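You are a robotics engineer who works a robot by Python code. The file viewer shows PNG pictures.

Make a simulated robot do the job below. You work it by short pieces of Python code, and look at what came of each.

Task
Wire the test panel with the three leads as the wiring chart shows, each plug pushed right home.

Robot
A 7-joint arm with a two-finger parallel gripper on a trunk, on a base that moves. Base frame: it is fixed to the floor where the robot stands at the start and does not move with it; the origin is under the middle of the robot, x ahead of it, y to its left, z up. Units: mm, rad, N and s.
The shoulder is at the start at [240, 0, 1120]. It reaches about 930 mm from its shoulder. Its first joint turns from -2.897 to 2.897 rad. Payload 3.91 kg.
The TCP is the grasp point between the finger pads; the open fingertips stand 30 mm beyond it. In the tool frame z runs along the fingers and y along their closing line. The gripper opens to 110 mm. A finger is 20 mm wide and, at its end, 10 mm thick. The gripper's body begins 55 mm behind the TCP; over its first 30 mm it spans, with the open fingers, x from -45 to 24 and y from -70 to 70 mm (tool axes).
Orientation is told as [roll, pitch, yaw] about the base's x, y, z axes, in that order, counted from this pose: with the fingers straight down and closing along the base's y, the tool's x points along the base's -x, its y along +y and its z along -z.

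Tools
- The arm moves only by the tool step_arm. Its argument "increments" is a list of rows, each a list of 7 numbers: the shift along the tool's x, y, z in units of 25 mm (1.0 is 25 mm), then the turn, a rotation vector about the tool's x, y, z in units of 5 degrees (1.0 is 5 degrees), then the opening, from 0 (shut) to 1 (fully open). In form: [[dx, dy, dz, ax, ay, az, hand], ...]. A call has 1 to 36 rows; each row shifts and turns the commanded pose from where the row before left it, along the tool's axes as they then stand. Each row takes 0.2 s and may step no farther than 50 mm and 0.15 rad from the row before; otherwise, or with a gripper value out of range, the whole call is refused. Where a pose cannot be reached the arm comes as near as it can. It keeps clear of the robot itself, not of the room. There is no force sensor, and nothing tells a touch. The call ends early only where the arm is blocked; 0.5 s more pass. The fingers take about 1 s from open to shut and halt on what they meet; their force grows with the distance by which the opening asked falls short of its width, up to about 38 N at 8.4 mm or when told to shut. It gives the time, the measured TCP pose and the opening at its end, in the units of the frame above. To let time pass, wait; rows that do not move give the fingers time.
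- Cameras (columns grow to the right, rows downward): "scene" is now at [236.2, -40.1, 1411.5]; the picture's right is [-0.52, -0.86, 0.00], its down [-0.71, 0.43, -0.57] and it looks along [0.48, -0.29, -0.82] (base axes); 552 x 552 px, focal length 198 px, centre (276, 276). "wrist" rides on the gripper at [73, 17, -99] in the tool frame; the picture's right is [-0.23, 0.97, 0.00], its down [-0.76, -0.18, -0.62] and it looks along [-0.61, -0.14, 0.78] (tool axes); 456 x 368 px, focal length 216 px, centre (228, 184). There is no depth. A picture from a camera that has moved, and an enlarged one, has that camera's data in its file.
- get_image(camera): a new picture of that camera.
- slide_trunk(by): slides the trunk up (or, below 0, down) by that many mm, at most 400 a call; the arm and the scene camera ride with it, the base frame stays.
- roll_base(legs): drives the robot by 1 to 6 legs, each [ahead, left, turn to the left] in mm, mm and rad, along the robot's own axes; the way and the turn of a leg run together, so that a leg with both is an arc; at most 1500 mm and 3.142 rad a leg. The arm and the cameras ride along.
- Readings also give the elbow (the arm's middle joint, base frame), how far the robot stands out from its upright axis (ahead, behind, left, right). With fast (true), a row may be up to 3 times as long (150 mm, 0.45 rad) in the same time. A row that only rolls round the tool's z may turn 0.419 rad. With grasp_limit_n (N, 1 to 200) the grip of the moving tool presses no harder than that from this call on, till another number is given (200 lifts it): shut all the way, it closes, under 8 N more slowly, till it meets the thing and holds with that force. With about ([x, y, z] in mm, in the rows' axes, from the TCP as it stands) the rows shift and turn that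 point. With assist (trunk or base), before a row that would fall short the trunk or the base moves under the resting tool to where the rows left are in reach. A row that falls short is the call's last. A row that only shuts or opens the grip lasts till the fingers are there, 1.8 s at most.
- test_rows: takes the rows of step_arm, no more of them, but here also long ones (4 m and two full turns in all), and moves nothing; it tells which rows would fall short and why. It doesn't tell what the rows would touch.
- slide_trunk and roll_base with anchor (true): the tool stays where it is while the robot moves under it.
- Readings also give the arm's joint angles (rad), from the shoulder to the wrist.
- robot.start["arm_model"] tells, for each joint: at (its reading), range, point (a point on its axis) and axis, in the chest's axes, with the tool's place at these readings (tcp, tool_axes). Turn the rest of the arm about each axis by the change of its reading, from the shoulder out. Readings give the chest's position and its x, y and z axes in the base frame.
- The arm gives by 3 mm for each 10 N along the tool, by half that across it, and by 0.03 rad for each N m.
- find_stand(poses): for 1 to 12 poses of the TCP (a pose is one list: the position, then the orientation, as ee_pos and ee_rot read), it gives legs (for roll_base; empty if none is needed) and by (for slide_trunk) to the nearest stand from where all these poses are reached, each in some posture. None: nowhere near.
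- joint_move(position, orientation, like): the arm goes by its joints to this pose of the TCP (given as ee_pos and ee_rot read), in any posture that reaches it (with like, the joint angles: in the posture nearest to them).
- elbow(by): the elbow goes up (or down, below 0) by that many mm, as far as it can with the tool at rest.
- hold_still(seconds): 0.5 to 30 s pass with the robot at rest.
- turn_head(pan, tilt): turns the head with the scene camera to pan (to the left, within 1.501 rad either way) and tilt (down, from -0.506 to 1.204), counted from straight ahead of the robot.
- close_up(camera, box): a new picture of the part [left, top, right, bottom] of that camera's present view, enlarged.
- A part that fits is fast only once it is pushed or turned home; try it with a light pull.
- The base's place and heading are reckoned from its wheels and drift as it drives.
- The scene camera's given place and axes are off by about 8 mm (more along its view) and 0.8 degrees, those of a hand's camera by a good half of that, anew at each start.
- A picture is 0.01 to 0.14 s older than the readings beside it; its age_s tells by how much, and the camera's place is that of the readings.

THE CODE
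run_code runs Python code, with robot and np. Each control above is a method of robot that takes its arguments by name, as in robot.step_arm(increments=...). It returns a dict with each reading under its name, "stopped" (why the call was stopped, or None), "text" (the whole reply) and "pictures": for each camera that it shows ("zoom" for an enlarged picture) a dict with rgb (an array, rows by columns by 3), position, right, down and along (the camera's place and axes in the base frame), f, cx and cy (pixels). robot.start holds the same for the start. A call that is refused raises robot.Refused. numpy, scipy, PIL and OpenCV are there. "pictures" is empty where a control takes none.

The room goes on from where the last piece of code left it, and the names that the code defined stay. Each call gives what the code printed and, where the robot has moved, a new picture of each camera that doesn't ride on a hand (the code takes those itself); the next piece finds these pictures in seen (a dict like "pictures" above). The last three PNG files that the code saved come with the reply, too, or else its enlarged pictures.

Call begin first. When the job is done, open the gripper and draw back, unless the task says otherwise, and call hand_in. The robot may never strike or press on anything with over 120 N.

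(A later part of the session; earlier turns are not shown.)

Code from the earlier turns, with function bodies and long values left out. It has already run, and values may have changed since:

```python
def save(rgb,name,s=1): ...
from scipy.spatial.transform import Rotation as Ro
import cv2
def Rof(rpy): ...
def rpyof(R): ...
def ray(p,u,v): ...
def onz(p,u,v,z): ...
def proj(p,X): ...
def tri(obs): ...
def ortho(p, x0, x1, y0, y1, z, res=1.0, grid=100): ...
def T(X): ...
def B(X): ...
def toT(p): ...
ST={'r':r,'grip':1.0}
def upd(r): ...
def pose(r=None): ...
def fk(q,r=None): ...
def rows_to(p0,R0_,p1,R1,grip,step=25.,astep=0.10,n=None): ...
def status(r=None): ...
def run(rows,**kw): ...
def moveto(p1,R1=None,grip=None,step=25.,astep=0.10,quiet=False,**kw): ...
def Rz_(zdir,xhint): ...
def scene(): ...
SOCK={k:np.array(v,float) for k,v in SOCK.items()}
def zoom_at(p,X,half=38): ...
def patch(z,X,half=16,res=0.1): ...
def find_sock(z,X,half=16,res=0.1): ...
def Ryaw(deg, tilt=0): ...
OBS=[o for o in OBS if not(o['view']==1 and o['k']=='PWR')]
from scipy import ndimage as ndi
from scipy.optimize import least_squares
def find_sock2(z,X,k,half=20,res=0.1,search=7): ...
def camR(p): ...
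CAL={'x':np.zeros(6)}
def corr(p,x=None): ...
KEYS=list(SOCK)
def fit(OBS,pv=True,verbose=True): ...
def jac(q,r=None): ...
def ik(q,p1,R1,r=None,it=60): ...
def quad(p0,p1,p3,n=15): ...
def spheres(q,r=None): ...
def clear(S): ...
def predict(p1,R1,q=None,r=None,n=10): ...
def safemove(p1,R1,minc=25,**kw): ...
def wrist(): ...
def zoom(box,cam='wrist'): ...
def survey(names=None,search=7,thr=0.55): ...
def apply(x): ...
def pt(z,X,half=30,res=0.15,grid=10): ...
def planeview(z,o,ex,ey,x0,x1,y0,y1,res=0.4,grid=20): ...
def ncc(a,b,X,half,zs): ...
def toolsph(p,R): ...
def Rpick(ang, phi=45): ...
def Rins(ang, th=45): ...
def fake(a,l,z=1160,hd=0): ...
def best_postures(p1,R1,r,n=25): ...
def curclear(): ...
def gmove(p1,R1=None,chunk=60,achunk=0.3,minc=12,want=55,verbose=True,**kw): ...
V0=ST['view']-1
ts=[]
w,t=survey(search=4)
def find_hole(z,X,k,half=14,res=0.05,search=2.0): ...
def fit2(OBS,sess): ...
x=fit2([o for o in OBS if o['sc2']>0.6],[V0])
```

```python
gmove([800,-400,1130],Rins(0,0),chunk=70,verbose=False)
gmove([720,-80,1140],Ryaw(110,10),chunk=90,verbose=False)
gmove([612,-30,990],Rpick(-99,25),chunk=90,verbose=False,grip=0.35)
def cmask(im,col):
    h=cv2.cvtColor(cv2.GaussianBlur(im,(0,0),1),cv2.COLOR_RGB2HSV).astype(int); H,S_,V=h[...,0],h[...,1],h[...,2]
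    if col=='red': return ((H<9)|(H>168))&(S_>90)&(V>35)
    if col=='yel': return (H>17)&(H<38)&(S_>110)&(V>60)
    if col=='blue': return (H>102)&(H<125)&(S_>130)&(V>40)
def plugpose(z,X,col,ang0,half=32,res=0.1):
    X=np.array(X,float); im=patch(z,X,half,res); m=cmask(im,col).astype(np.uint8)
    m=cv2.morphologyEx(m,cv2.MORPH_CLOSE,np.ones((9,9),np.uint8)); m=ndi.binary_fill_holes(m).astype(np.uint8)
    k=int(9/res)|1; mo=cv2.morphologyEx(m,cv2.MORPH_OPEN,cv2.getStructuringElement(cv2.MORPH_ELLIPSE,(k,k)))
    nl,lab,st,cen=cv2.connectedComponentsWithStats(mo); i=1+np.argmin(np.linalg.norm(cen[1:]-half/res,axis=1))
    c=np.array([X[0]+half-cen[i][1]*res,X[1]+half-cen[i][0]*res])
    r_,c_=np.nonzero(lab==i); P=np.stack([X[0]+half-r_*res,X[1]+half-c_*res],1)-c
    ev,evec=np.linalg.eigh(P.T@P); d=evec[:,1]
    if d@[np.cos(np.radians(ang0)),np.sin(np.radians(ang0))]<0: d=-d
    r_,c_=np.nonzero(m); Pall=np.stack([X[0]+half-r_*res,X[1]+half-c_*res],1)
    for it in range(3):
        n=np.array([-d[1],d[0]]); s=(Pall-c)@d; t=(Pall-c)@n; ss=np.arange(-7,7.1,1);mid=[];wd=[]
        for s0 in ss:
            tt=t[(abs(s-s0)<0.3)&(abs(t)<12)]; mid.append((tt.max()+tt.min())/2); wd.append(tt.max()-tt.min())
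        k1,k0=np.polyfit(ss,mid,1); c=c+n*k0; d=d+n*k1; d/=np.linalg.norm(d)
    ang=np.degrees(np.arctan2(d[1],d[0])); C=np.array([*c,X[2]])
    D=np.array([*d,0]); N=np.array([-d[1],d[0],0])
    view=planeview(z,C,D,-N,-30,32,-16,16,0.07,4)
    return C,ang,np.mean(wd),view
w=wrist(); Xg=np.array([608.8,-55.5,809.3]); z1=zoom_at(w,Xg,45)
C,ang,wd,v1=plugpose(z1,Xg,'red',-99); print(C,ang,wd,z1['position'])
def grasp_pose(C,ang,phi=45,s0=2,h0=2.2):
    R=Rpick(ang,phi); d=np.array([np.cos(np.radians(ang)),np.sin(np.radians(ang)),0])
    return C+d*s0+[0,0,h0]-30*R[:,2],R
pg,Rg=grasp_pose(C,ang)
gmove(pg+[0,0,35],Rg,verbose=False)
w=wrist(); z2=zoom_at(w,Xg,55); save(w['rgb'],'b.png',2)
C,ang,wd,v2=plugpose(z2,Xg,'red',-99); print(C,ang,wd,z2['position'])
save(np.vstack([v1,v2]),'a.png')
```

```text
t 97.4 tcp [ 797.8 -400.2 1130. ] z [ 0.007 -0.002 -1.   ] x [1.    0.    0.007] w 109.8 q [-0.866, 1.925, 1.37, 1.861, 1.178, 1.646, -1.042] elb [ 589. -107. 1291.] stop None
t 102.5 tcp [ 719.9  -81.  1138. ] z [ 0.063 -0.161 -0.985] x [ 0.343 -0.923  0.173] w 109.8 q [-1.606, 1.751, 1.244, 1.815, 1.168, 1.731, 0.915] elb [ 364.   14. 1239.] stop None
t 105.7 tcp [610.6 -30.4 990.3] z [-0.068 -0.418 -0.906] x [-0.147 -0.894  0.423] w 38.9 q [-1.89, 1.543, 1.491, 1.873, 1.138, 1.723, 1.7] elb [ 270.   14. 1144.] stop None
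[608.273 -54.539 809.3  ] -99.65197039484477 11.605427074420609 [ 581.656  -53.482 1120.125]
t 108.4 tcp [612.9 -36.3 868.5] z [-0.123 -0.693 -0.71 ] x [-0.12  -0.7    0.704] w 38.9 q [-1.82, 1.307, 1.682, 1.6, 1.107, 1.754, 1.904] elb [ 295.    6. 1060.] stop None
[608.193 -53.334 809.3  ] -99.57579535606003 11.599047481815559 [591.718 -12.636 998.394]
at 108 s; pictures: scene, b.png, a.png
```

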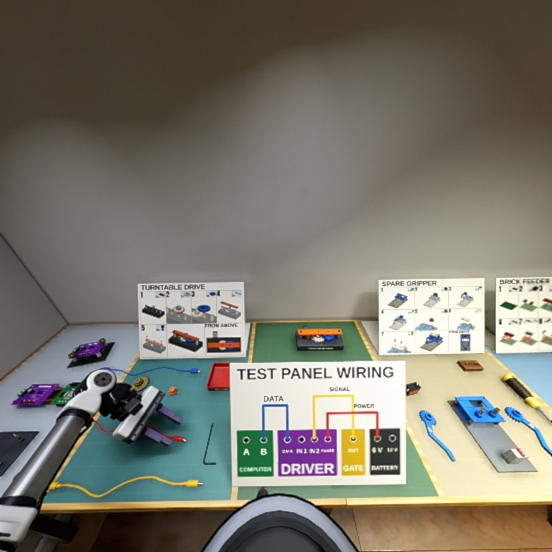

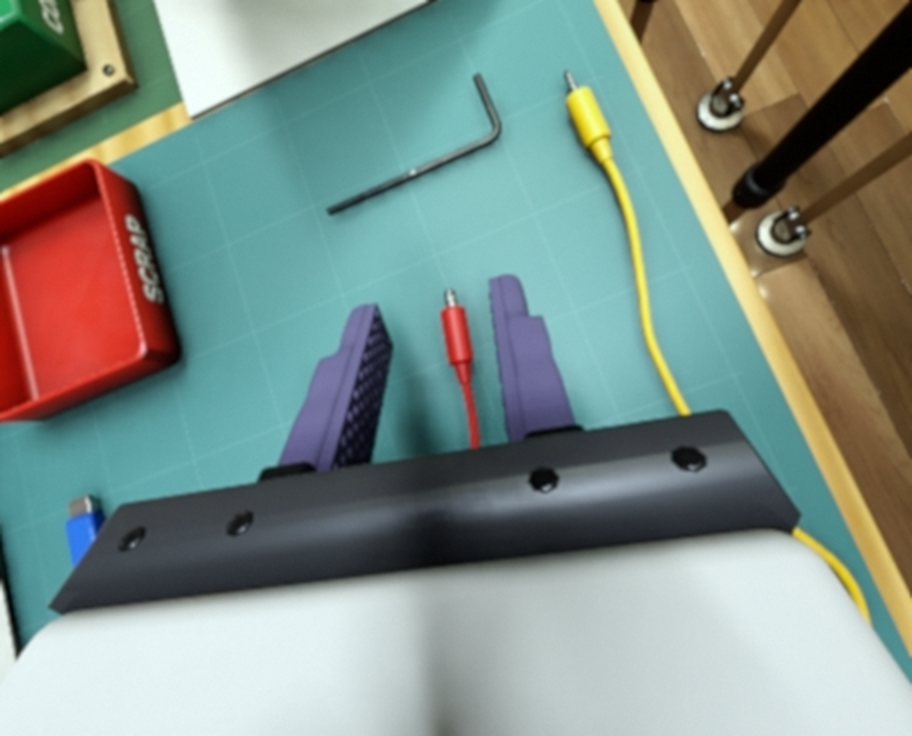

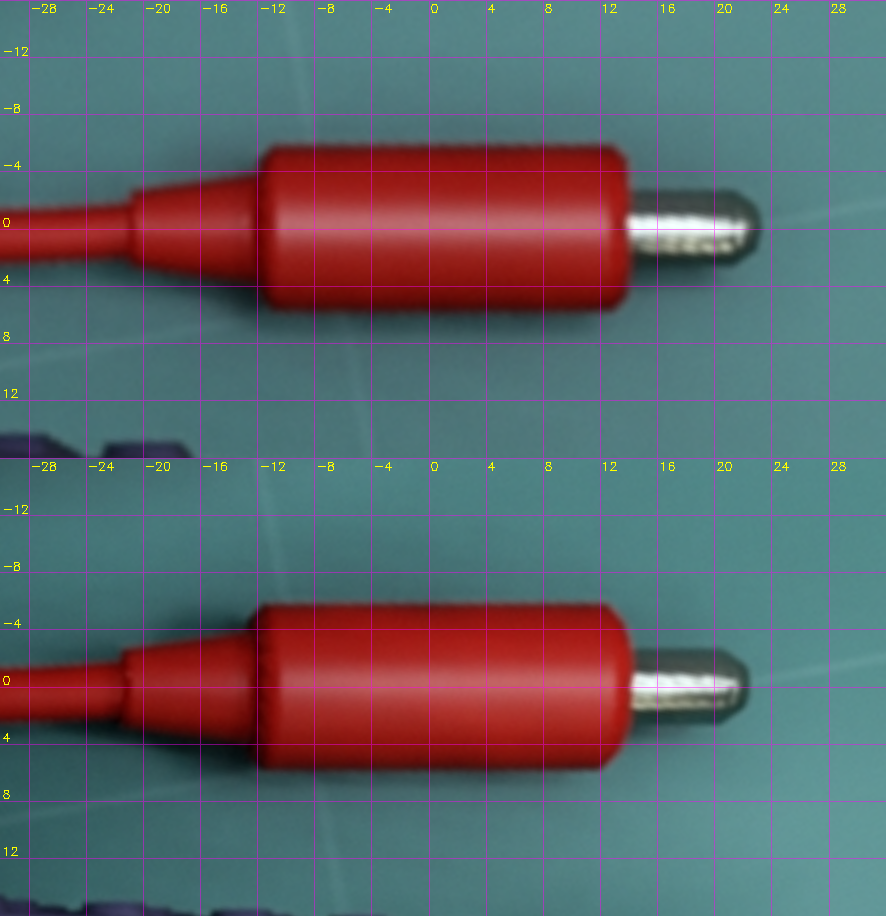

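```python
zz=zoom([140,20,330,173])
im=ortho(zz,500,720,-220,-20,804,0.25,0).astype(np.float32).mean(2)
hp=im-cv2.medianBlur(im.astype(np.uint8),15); hp=np.clip(hp,0,12)
save((hp*20).astype(np.uint8),'a.png')
from scipy.signal import find_peaks
best=None
for a in np.arange(-2,2.01,0.1):
    rot=ndi.rotate(hp,a,reshape=False,order=1); sc=np.median(rot[200:700],0).var()
    if best is None or sc>best[0]: best=(sc,a,rot)
rot=best[2]; print(best[1])
for prof in(rot[250:700].mean(0),rot[:,200:700].mean(1)):
    pk,_=find_peaks(ndi.gaussian_filter1d(prof,1.5),height=1.8,distance=40); print(pk*0.25,np.diff(pk)*0.25)
# pin tip triangulation
D=np.array([np.cos(np.radians(ang)),np.sin(np.radians(ang)),0])
t1=np.array([608.273,-54.539,809.3])+23.3*D; t2=np.array([608.193,-53.334,809.3])+22.4*D
print(t1,t2)
```

```text
-1.1999999999999993
[ 74.75 118.   173.25 198.75] [43.25 55.25 25.5 ]
[ 65.   114.25 163.75 203.25] [49.25 49.5  39.5 ]
[604.397 -77.514 809.3  ] [604.467 -75.422 809.3  ]
at 108 s; pictures: a.png
```

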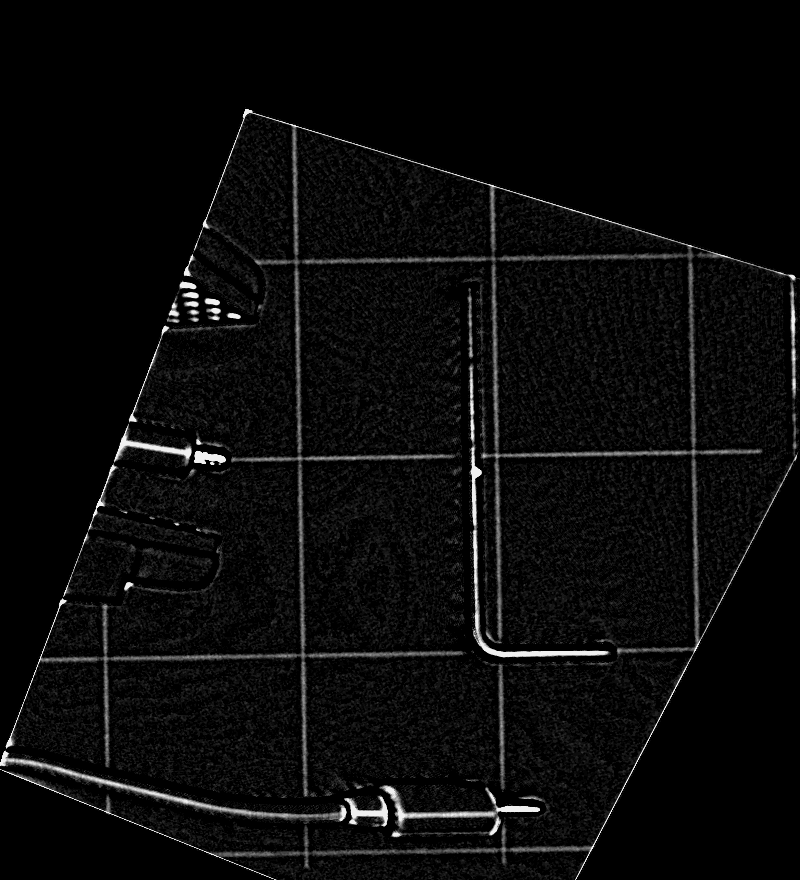

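```python
ZT=801.7
Xg=np.array([608.3,-54,ZT+5.8])
C,ang,wd,v2=plugpose(z2,Xg,'red',-99); print(C,ang,wd)
C=C+np.array([np.cos(np.radians(ang)),np.sin(np.radians(ang)),0])*0.5
pg,Rg=grasp_pose(C,ang,s0=2.5,h0=2.2); print(pg)
moveto(pg+[0,0,8],Rg,step=10,grip=0.27)
moveto(pg,Rg,step=4)
w=wrist(); z3=zoom([170,100,290,197]); save(z3['rgb'],'a.png',2)
upd(robot.turn_head(pan=0.5,tilt=0.9)); s=scene(); u,v=proj(s,C); save(zoom([u-46,v-46,u+46,v+46],'scene')['rgb'],'b.png',1.5)
print(plugpose(z3,C,'red',ang)[:3])
```

```text
[608.349 -53.733 807.5  ] -99.55988406581099 11.710719407103623
[611.374 -35.773 830.913]
t 109.5 tcp [610.9 -34.9 837.8] z [-0.117 -0.702 -0.702] x [-0.114 -0.693  0.712] w 29.5 q [-1.819, 1.269, 1.717, 1.56, 1.14, 1.735, 1.943] elb [ 297.    2. 1041.] stop None
t 110.1 tcp [611.4 -35.7 832. ] z [-0.116 -0.696 -0.709] x [-0.113 -0.7    0.705] w 29.5 q [-1.819, 1.264, 1.726, 1.56, 1.154, 1.724, 1.946] elb [ 294.   -1. 1040.] stop None
(array([608.585, -55.118, 807.5  ]), np.float64(-99.57653400716207), np.float64(11.615442282170964))
at 111 s; pictures: scene, a.png, b.png
```

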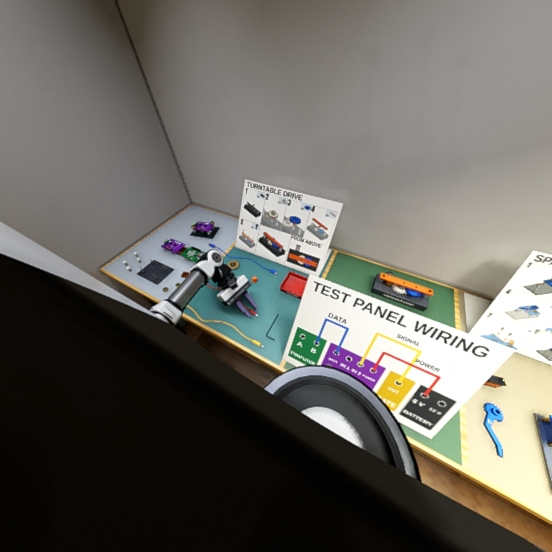

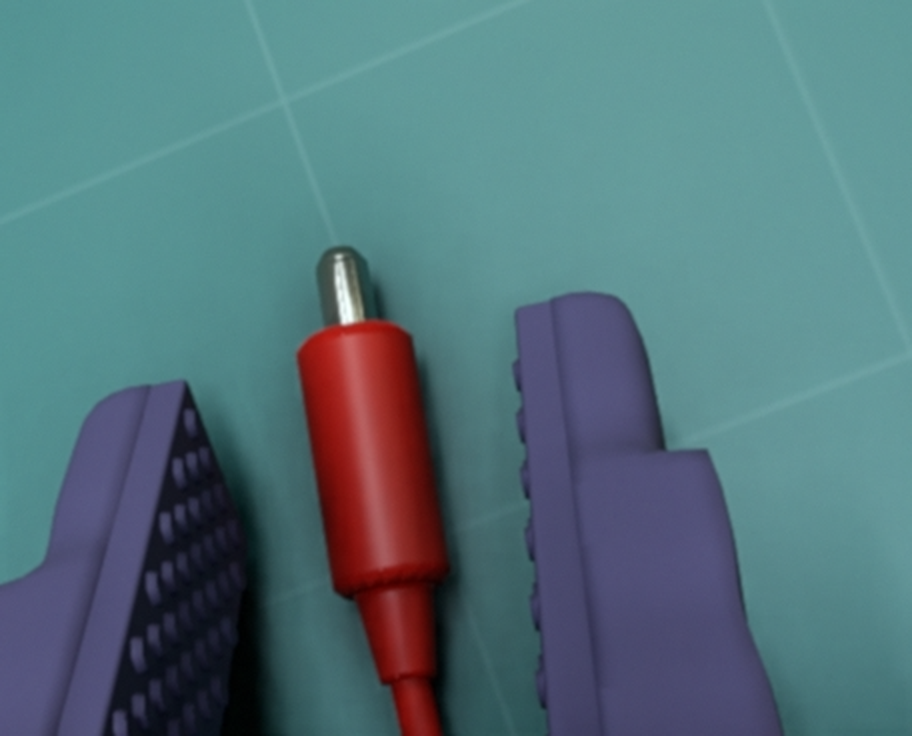

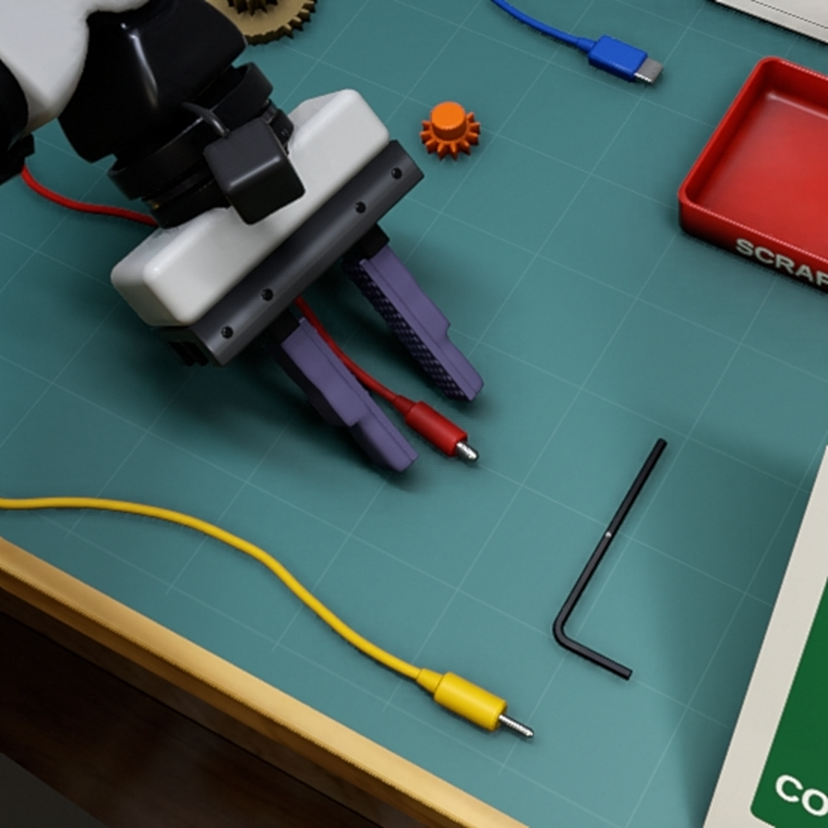

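```python
def grid_height(z,X,half=70):
    im=patch(z,[X[0],X[1],ZT],half,0.2); g=im.astype(np.float32).mean(2)
    h=cv2.cvtColor(im,cv2.COLOR_RGB2HSV); ok=(h[...,0]>55)&(h[...,0]<100)&(h[...,1]>40)&(h[...,2]>50)
    ok=cv2.erode(ok.astype(np.uint8),np.ones((19,19),np.uint8))
    hp=np.clip(cv2.GaussianBlur(g,(0,0),1)-cv2.GaussianBlur(g,(0,0),4),-3,5)*ok
    n=hp.shape[0]; r_,c_=np.nonzero(ok); wv=hp[r_,c_]; a=(n/2-r_)*0.2; l=(n/2-c_)*0.2
    best=(-1,)
    for th in np.radians(np.arange(0,2.21,0.15)):
        ua=a*np.cos(th)+l*np.sin(th); ul=-a*np.sin(th)+l*np.cos(th)
        for sp in np.arange(48.4,51.6,0.05):
            sc=0
            for u in(ua,ul):
                hh=np.bincount((np.mod(u,sp)/sp*250).astype(int)%250,wv,250); sc+=ndi.gaussian_filter1d(hh,1.5,mode='wrap').max()
            if sc>best[0]: best=(sc,sp,np.degrees(th))
    H=(z['position'][2]-ZT)*50/best[1]
    return z['position'][2]-H,best
zz=zoom([130,30,330,191]); print(grid_height(zz,[600,-90]))
p,R=pose()
for X in([10,14.75,30],[10,-14.75,30],[-10,-14.75,30]): print(X,proj(z3,p+R@X)*2,(p+R@X).round(1))
print(R.T@(z3['position']-p), z3['position'])
```

```text
(np.float64(801.2149940186848), (np.float64(6712.511288483902), np.float64(49.849999999999916), np.float64(0.8999999999999999)))
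[10, 14.75, 30] [497.691 313.566] [592.  -61.2 818. ]
[10, -14.75, 30] [190.356 379.   ] [621.1 -66.  817.8]
[-10, -14.75, 30] [253.854 548.261] [623.4 -52.  803.7]
[  79.207   25.406 -105.39 ] [589.723 -13.71  962.781]
at 111 s; pictures: 259_zoom.png
```

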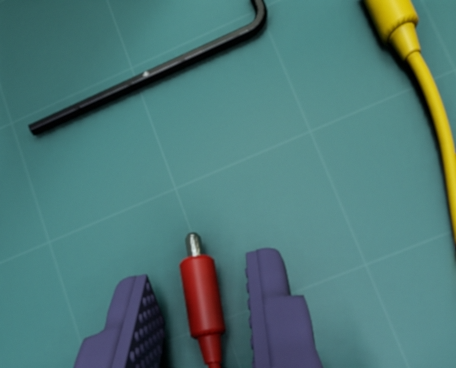

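```python
ZT=801.3
def rel(d,w=(0,0,0),grip=None,step=5.,about=None,n=None,**kw):
    p,R=pose()
    if grip is not None: ST['grip']=grip
    R1=Ro.from_rotvec(np.array(w,float)).as_matrix()@R
    if about is not None: kw['about']=[float(v) for v in about]
    return run(rows_to(p,R,p+np.array(d,float),R1,ST['grip'],step,0.05,n),**kw)
def setgrip(g,**kw):
    ST['grip']=g; r=run([[0,0,0,0,0,0,g]],**kw); return r
rel([0,0,-1.2]); status()
z4=zoom([170,100,290,197])
setgrip(0.0); upd(robot.hold_still(seconds=0.5)); status()
z5=zoom([170,100,290,197])
rel([0,10,40],step=10); status()
z6=zoom([170,100,290,197])
save(np.hstack([z4['rgb'],z5['rgb'],z6['rgb']]),'a.png',1.2)
s=scene(); u,v=proj(s,C+[0,30,30]); save(zoom([u-46,v-46,u+46,v+46],'scene')['rgb'],'b.png',1.5)
```

```text
t 111.8 tcp [610.4 -35.2 831.1] z [-0.118 -0.695 -0.709] x [-0.113 -0.7    0.705] w 29.5 q [-1.819, 1.264, 1.726, 1.559, 1.155, 1.724, 1.946] elb [ 297.    0. 1039.] stop None
t 113.3 tcp [610.4 -35.3 831.2] z [-0.111 -0.694 -0.712] x [-0.12  -0.702  0.703] w 10.1 q [-1.824, 1.262, 1.726, 1.566, 1.159, 1.719, 1.95] elb [ 294.   -3. 1041.] stop None
t 114.8 tcp [612.4 -26.  871.7] z [-0.111 -0.694 -0.712] x [-0.12  -0.702  0.703] w 10.1 q [-1.824, 1.314, 1.672, 1.58, 1.103, 1.765, 1.92] elb [ 294.    5. 1060.] stop None
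at 115 s; pictures: scene, a.png, b.png
```

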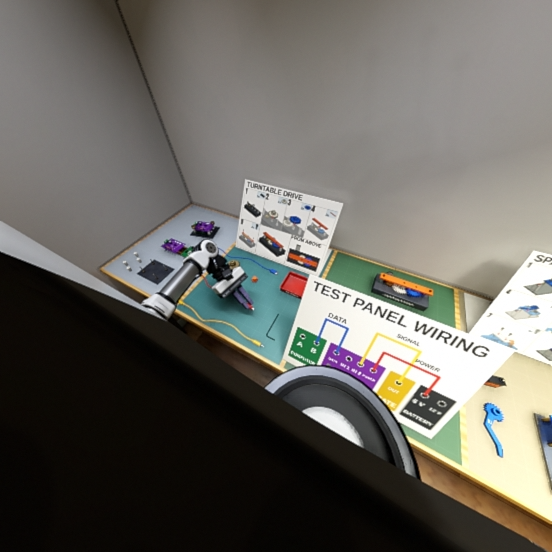

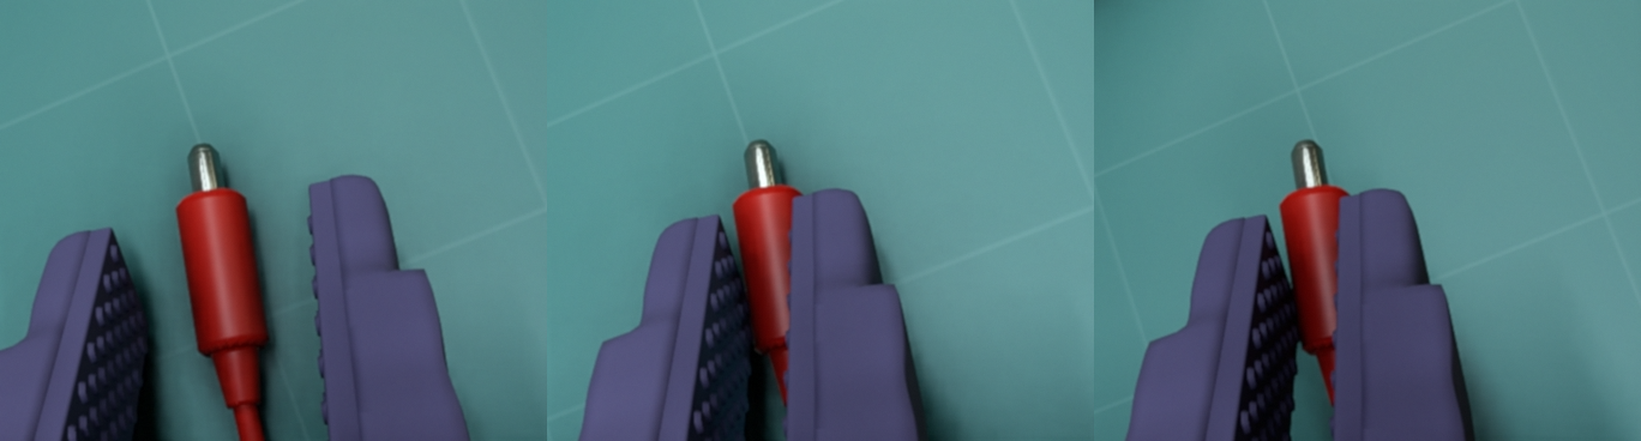

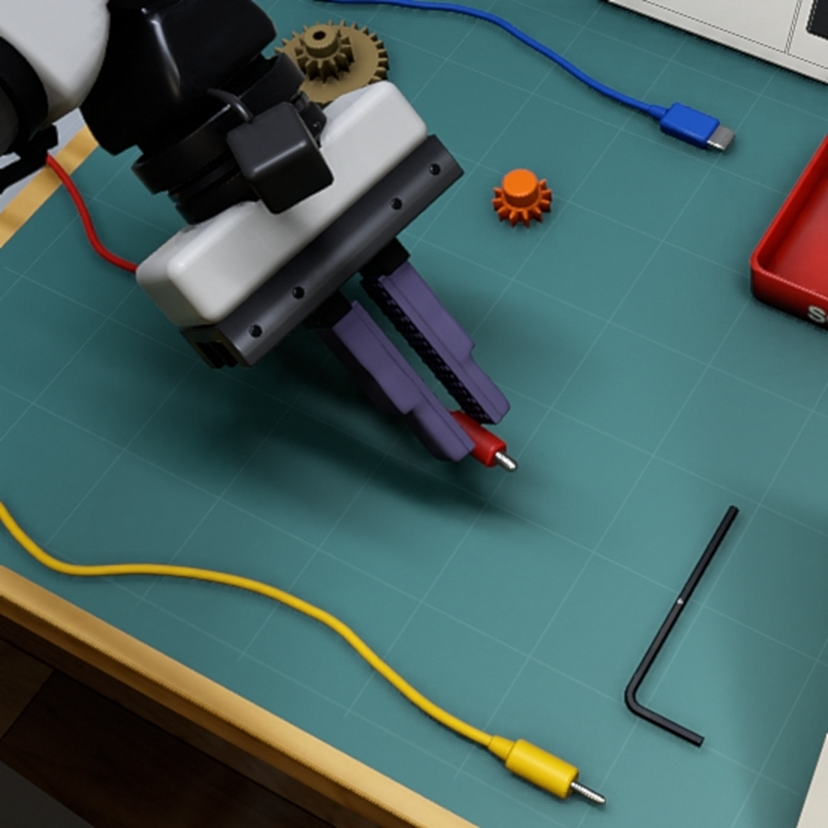

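```python
ps=[];Rs_=[]
for o in OBS:
    z=corr(o['z']); p,R=z['pose']; ps.append(R.T@(z['position']-p)); Rs_.append(R.T@camR(z))
CT=np.mean(ps,0); CR=Ro.from_matrix(Rs_).mean().as_matrix(); print(CT,np.std(ps,0))
def toolpose(z):
    # tool pose implied by the camera pose of a picture
    R=camR(z)@CR.T; return z['position']-R@CT,R
def intool(z):
    q=dict(z); q['position']=CT; q['right'],q['down'],q['along']=CR.T; return q
gmove([625,40,950],Rpick(-98),step=15,chunk=100,verbose=False)
gmove([640,50,1100],Rpick(-95),step=15,chunk=100,verbose=False)
upd(robot.turn_head(pan=0.3,tilt=0.6)); s=scene(); save(s['rgb'],'a.png',1.5)
gmove([650,20,1230],Rpick(-90),step=10,chunk=150,verbose=False)
s=scene(); save(zoom([100,200,380,480],'scene')['rgb'],'b.png',1.5)
```

```text
[  78.616   24.52  -106.72 ] [0.867 0.955 1.031]
t 117.5 tcp [624.9  42.  952.7] z [-0.098 -0.7   -0.707] x [-0.097 -0.701  0.707] w 10.0 q [-1.723, 1.566, 1.7, 1.349, 0.859, 1.829, 2.037] elb [ 326.   20. 1140.] stop None
t 121.0 tcp [ 640.    50.1 1100.6] z [-0.06  -0.701 -0.71 ] x [-0.063 -0.707  0.704] w 10.0 q [-1.689, 1.785, 1.616, 1.267, 0.635, 1.941, 1.937] elb [ 338.   15. 1230.] stop None
t 126.3 tcp [ 650.9   20.1 1230.2] z [ 0.003 -0.708 -0.707] x [ 0.004 -0.707  0.708] w 10.4 q [-1.686, 1.951, 1.491, 1.227, 0.44, 2.0, 1.721] elb [ 340.   -8. 1294.] stop None
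at 127 s; pictures: scene, a.png, b.png
```

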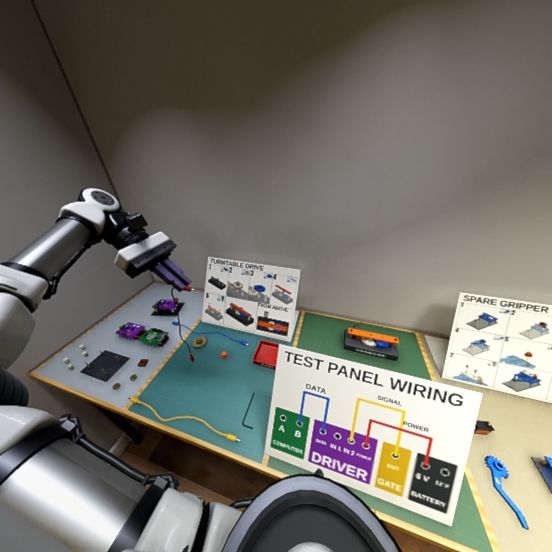

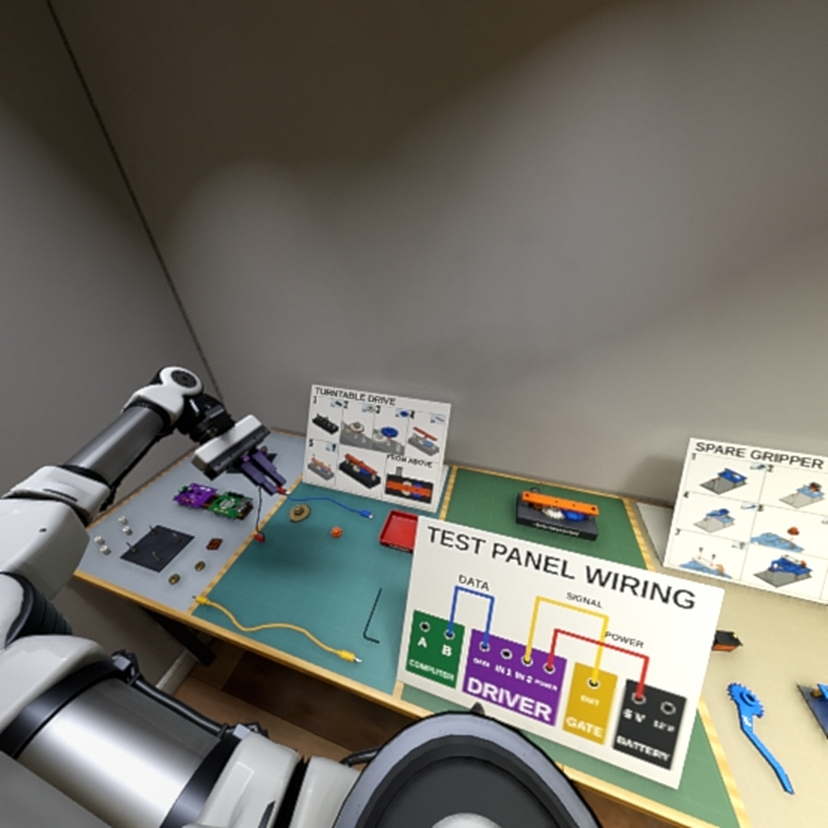

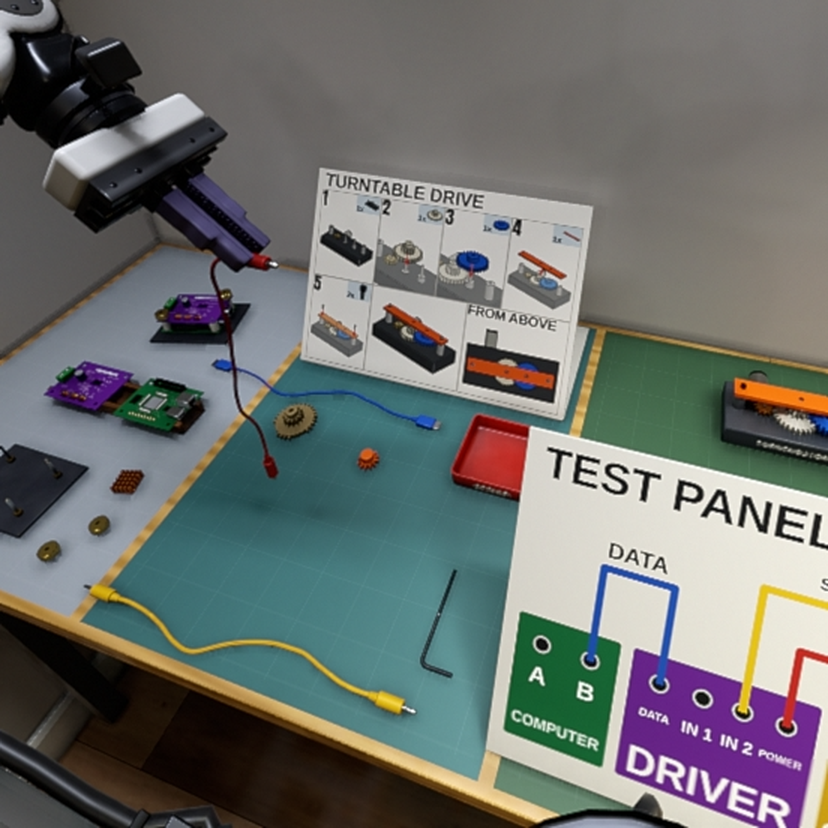

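```python
gmove([700,-60,1255],Rpick(-70),step=12,chunk=150,verbose=False)
gmove([785,-130,1258],Rpick(-45),step=12,chunk=150,verbose=False)
s=scene(); save(zoom([170,170,450,450],'scene')['rgb'],'a.png',1.5)
gmove([800,-320,1258],Rpick(-10),step=12,chunk=200,verbose=False)
gmove([975,-315,1235],Rpick(0),step=10,chunk=200,verbose=False)
upd(robot.turn_head(pan=0.0,tilt=0.55)); upd(robot.hold_still(seconds=2)); s=scene(); save(zoom([190,190,370,370],'scene')['rgb'],'b.png',1.5)
w=wrist(); save(w['rgb'],'c.png',2)
```

```text
t 130.4 tcp [ 701.   -60.3 1254.4] z [ 0.236 -0.667 -0.707] x [ 0.242 -0.664  0.708] w 10.4 q [-1.759, 1.923, 1.293, 1.52, 0.452, 1.628, 1.229] elb [ 316.   -2. 1287.] stop None
t 133.9 tcp [ 783.3 -130.4 1257.7] z [ 0.502 -0.496 -0.708] x [ 0.498 -0.503  0.706] w 10.4 q [-1.702, 1.936, 1.216, 1.735, 0.679, 1.19, 0.656] elb [ 335.   -8. 1294.] stop None
t 140.9 tcp [ 797.8 -319.7 1257.6] z [ 0.697 -0.122 -0.707] x [ 0.695 -0.127  0.708] w 10.4 q [-1.367, 1.927, 0.988, 2.171, 1.504, 1.255, -0.836] elb [ 439.  -20. 1298.] stop None
t 145.0 tcp [ 976.9 -315.  1233.9] z [ 0.705  0.    -0.71 ] x [0.709 0.003 0.705] w 10.4 q [-0.955, 1.927, 1.302, 1.67, 1.749, 1.239, -0.845] elb [ 566.  -87. 1290.] stop None
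at 149 s; pictures: scene, a.png, b.png, c.png
```

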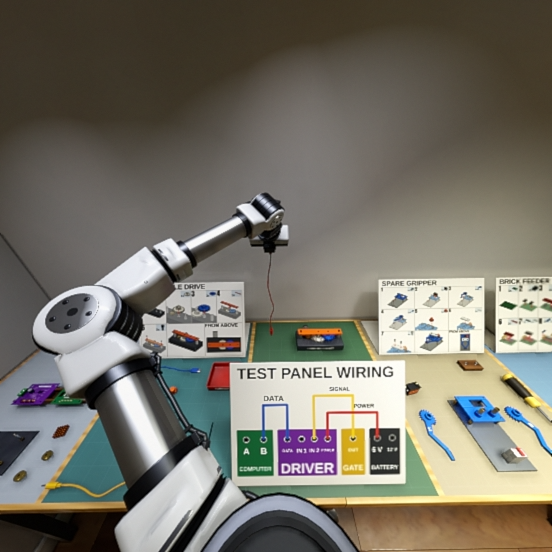

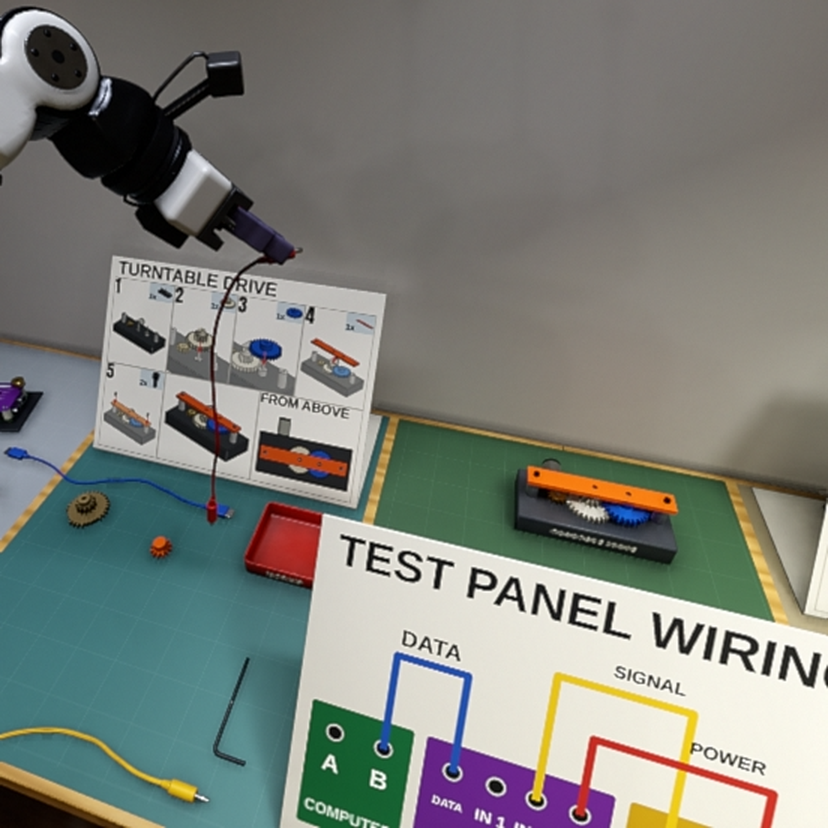

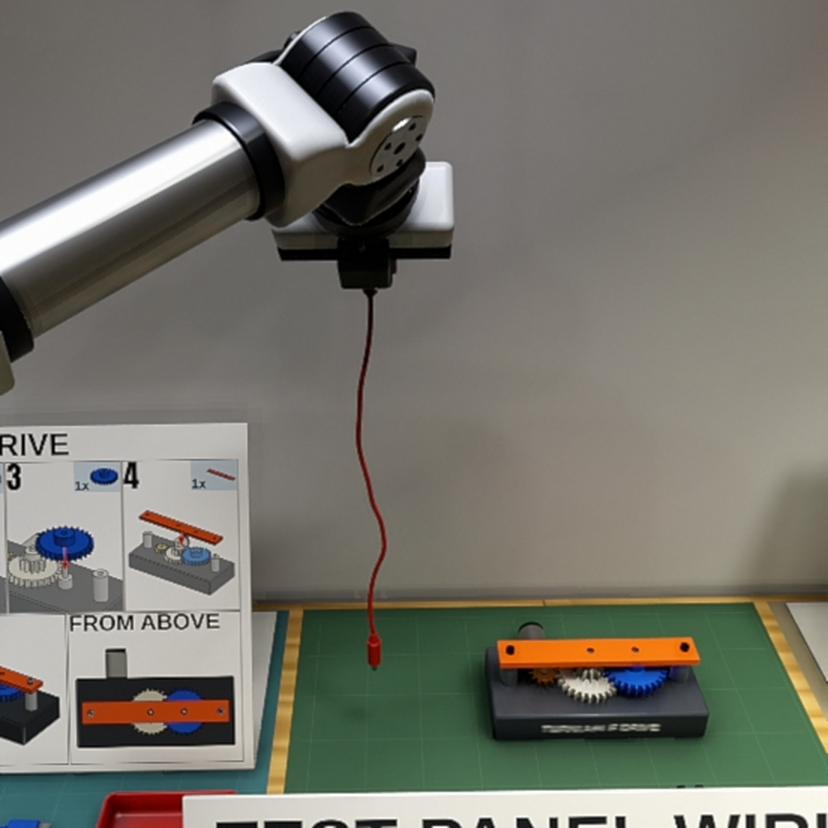

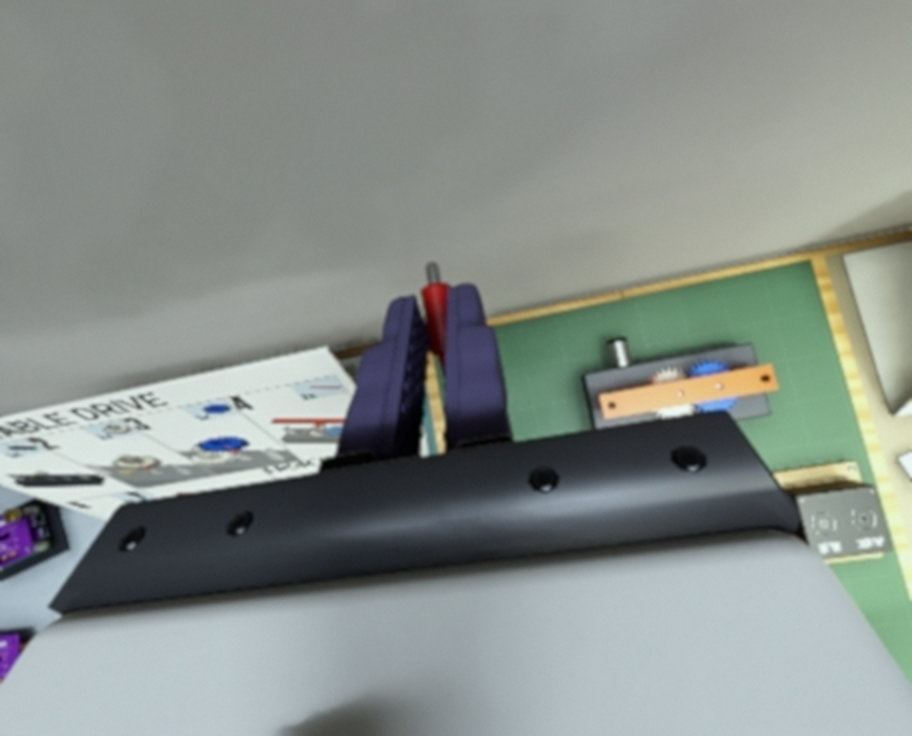

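```python
z=zoom([190,190,370,370],'scene'); o,d=ray(z,250,447)
for a in(910,925,940): print(o+d*(a-o[0])/d[0])
print(onz(z,239,475,ZT))
gmove([995,-308,1180],Rpick(0),step=8,chunk=200,verbose=False)
ims=[zoom([220,270,340,390],'scene')['rgb']]
gmove([950,-350,1140],Rpick(0,38),step=8,chunk=200,verbose=False)
ims.append(zoom([220,270,340,390],'scene')['rgb'])
gmove([900,-400,1085],Rpick(0,20),step=8,chunk=200,verbose=False)
ims.append(zoom([220,270,340,390],'scene')['rgb'])
save(np.hstack(ims),'a.png')
```

```text
[ 910.    -321.146  882.368]
[ 925.    -320.619  865.478]
[ 940.    -320.092  848.588]
[ 932.724 -304.583  801.3  ]
t 150.7 tcp [ 995.2 -309.3 1180.8] z [ 0.705  0.001 -0.71 ] x [0.71  0.002 0.705] w 10.3 q [-0.944, 1.857, 1.386, 1.682, 1.836, 1.169, -0.866] elb [ 574.  -86. 1262.] stop None
t 153.6 tcp [ 949.5 -350.7 1139.1] z [ 0.618  0.    -0.786] x [0.786 0.    0.618] w 10.3 q [-0.93, 1.857, 1.414, 1.819, 1.798, 1.251, -0.988] elb [ 580.  -86. 1262.] stop None
t 157.0 tcp [ 900.8 -400.2 1086.3] z [ 0.334  0.    -0.942] x [0.942 0.001 0.334] w 10.3 q [-0.806, 1.841, 1.466, 1.796, 1.578, 1.426, -1.023] elb [ 613. -116. 1254.] stop None
at 157 s; pictures: scene, a.png
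```

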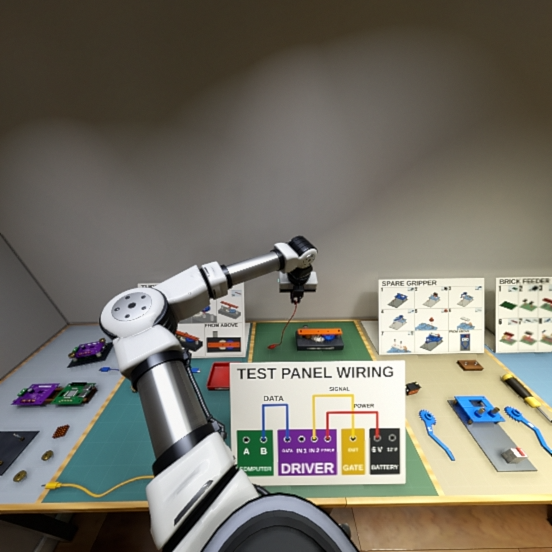

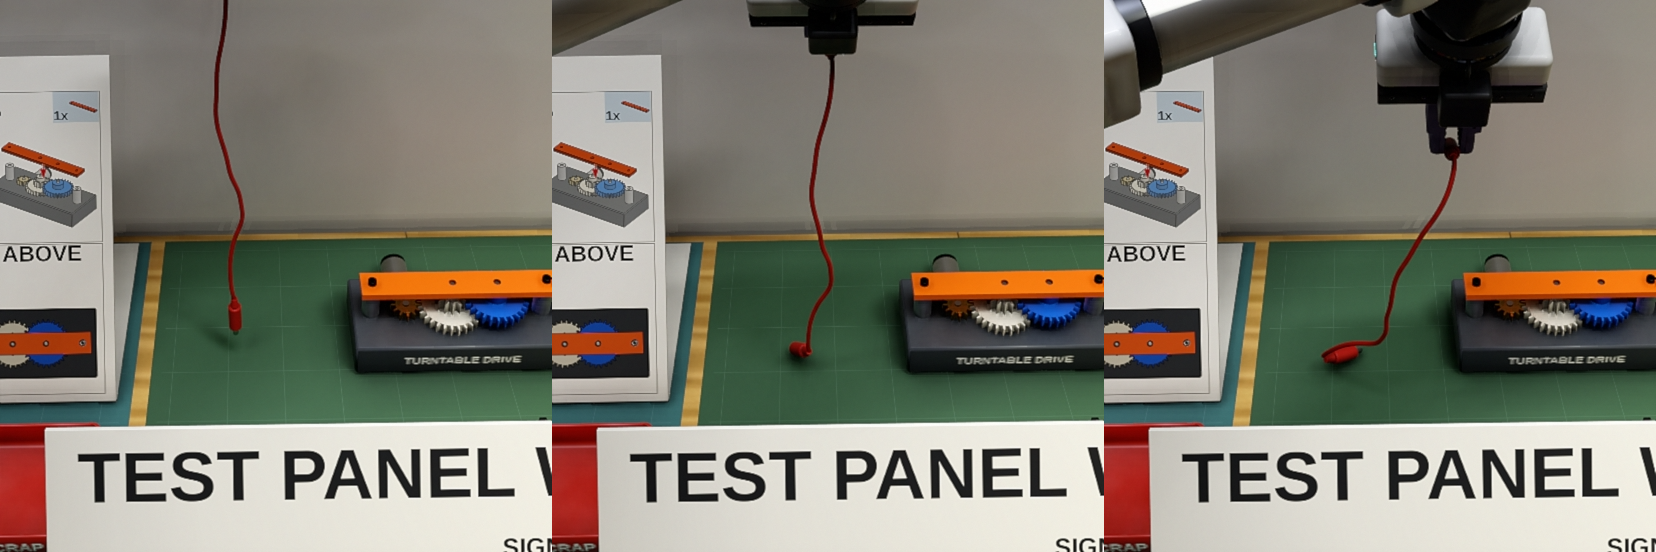

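```python
gmove([850,-460,1020],Rins(0,12),step=8,chunk=60,verbose=False)
ims=[zoom([220,270,340,390],'scene')['rgb']]
gmove([812,-497,960],Rins(0,45),step=8,chunk=40,verbose=False)
ims.append(zoom([220,270,340,390],'scene')['rgb'])
save(np.hstack(ims),'a.png')
w=wrist(); save(w['rgb'],'b.png',2); print(curclear())
```

```text
t 162.1 tcp [ 850.  -458.1 1020.2] z [-0.204  0.004 -0.979] x [ 0.979 -0.001 -0.204] w 10.3 q [-0.571, 1.733, 1.571, 1.56, 1.239, 1.688, -0.998] elb [ 666. -179. 1214.] stop None
t 168.6 tcp [ 812.8 -497.3  959.2] z [-0.703 -0.005 -0.712] x [ 0.712 -0.    -0.703] w 10.3 q [-0.25, 1.836, 2.135, 1.208, 0.557, 1.754, -0.721] elb [ 692. -282. 1230.] stop None
{'chart': 81, 'signL': 203, 'signR': 180, 'model': 82, 'wall': 66}
at 169 s; pictures: scene, a.png, b.png
```

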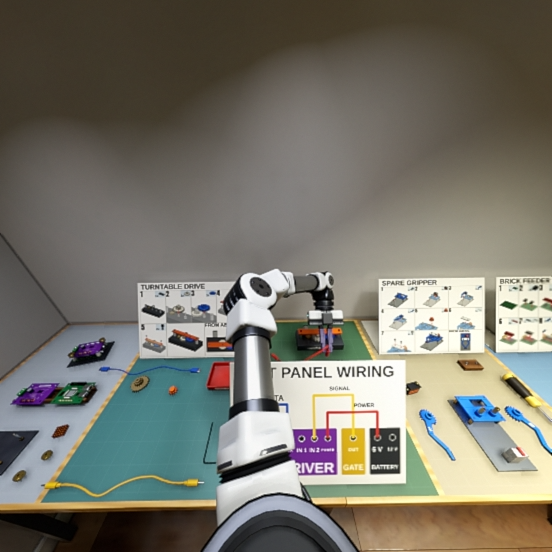

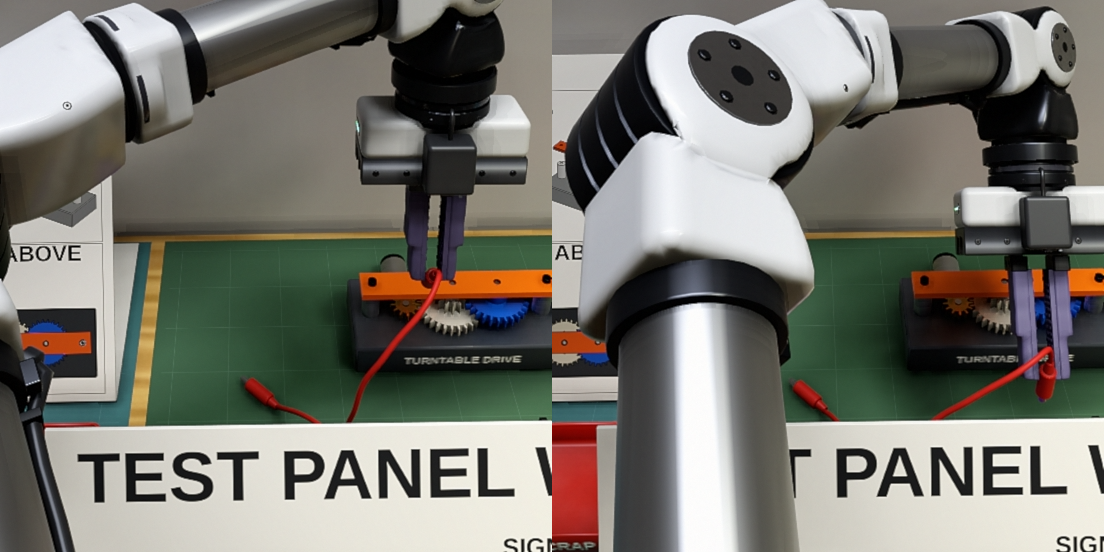

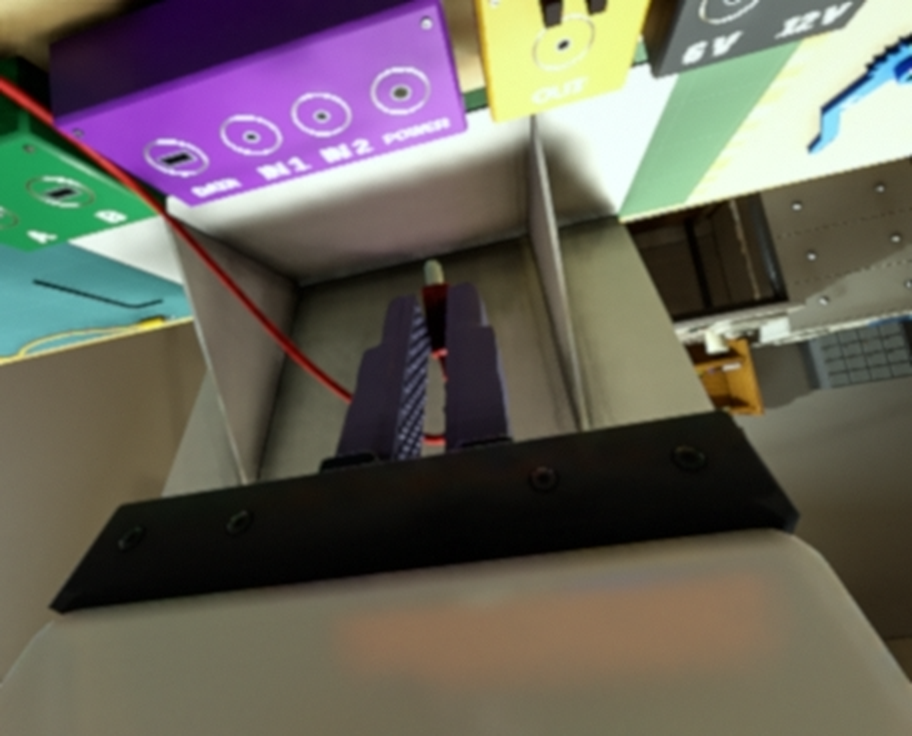

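```python
sp=np.cumsum([0,44,60,36,32,34,64,61,38.]); M=np.array([SOCK[k] for k in KEYS]); dr=M[-1]-M[0]; dr[2]=0; dr/=np.linalg.norm(dr)
for k,s_ in zip(KEYS,sp): SOCK[k]=M.mean(0)+dr*(s_-sp.mean())
print(np.array([SOCK[k] for k in KEYS])-M); SKEW=np.degrees(np.arctan2(dr[0],-dr[1])); print(SKEW)
print(z3['position'],z4['position'],z5['position'])
def plug_in_hand(z,C,ang,tipS):
    p,R=toolpose(z); D=np.array([np.cos(np.radians(ang)),np.sin(np.radians(ang)),0])
    return R.T@(C+D*tipS-p), R.T@D
def toolview(z,tip,ax,s0=-40,s1=6,half=12,res=0.05,grid=2):
    # view of the plane through the plug axis and tool y; pin tip at 0
    n=np.array([0,1.,0]); n=n-ax*(n@ax); n/=np.linalg.norm(n)
    return planeview(intool(z),tip,ax,n,s0,s1,-half,half,res,grid)
zax=z5['position'][2]-154.6
C4,a4,wd4,v4=plugpose(z4,[608.5,-55,z4['position'][2]-154.6],'red',-99); print(C4,a4,wd4)
tip,ax=plug_in_hand(z4,C4,a4,22.3); print(tip,ax)
z7=zoom([170,100,290,197])
save(np.vstack([toolview(z,tip,ax) for z in(z4,z5,z7)]),'a.png')
```

```text
[[ 0.011 -0.103 -0.355]
 [ 0.012 -0.142 -0.286]
 [-0.001 -0.184 -0.148]
 [-0.009 -0.18  -0.094]
 [-0.002 -0.163 -0.034]
 [-0.001 -0.103  0.048]
 [-0.02   0.078  0.167]
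 [ 0.006  0.333  0.334]
 [ 0.003  0.464  0.369]]
0.8039188768789688
[589.723 -13.71  962.781] [589.553 -14.411 961.783] [588.116 -13.362 962.334]
[608.392 -56.343 807.183] -99.78941346090333 11.604644174928454
[12.272 -1.304 45.4  ] [0.707 0.006 0.707]
at 169 s; pictures: a.png
```

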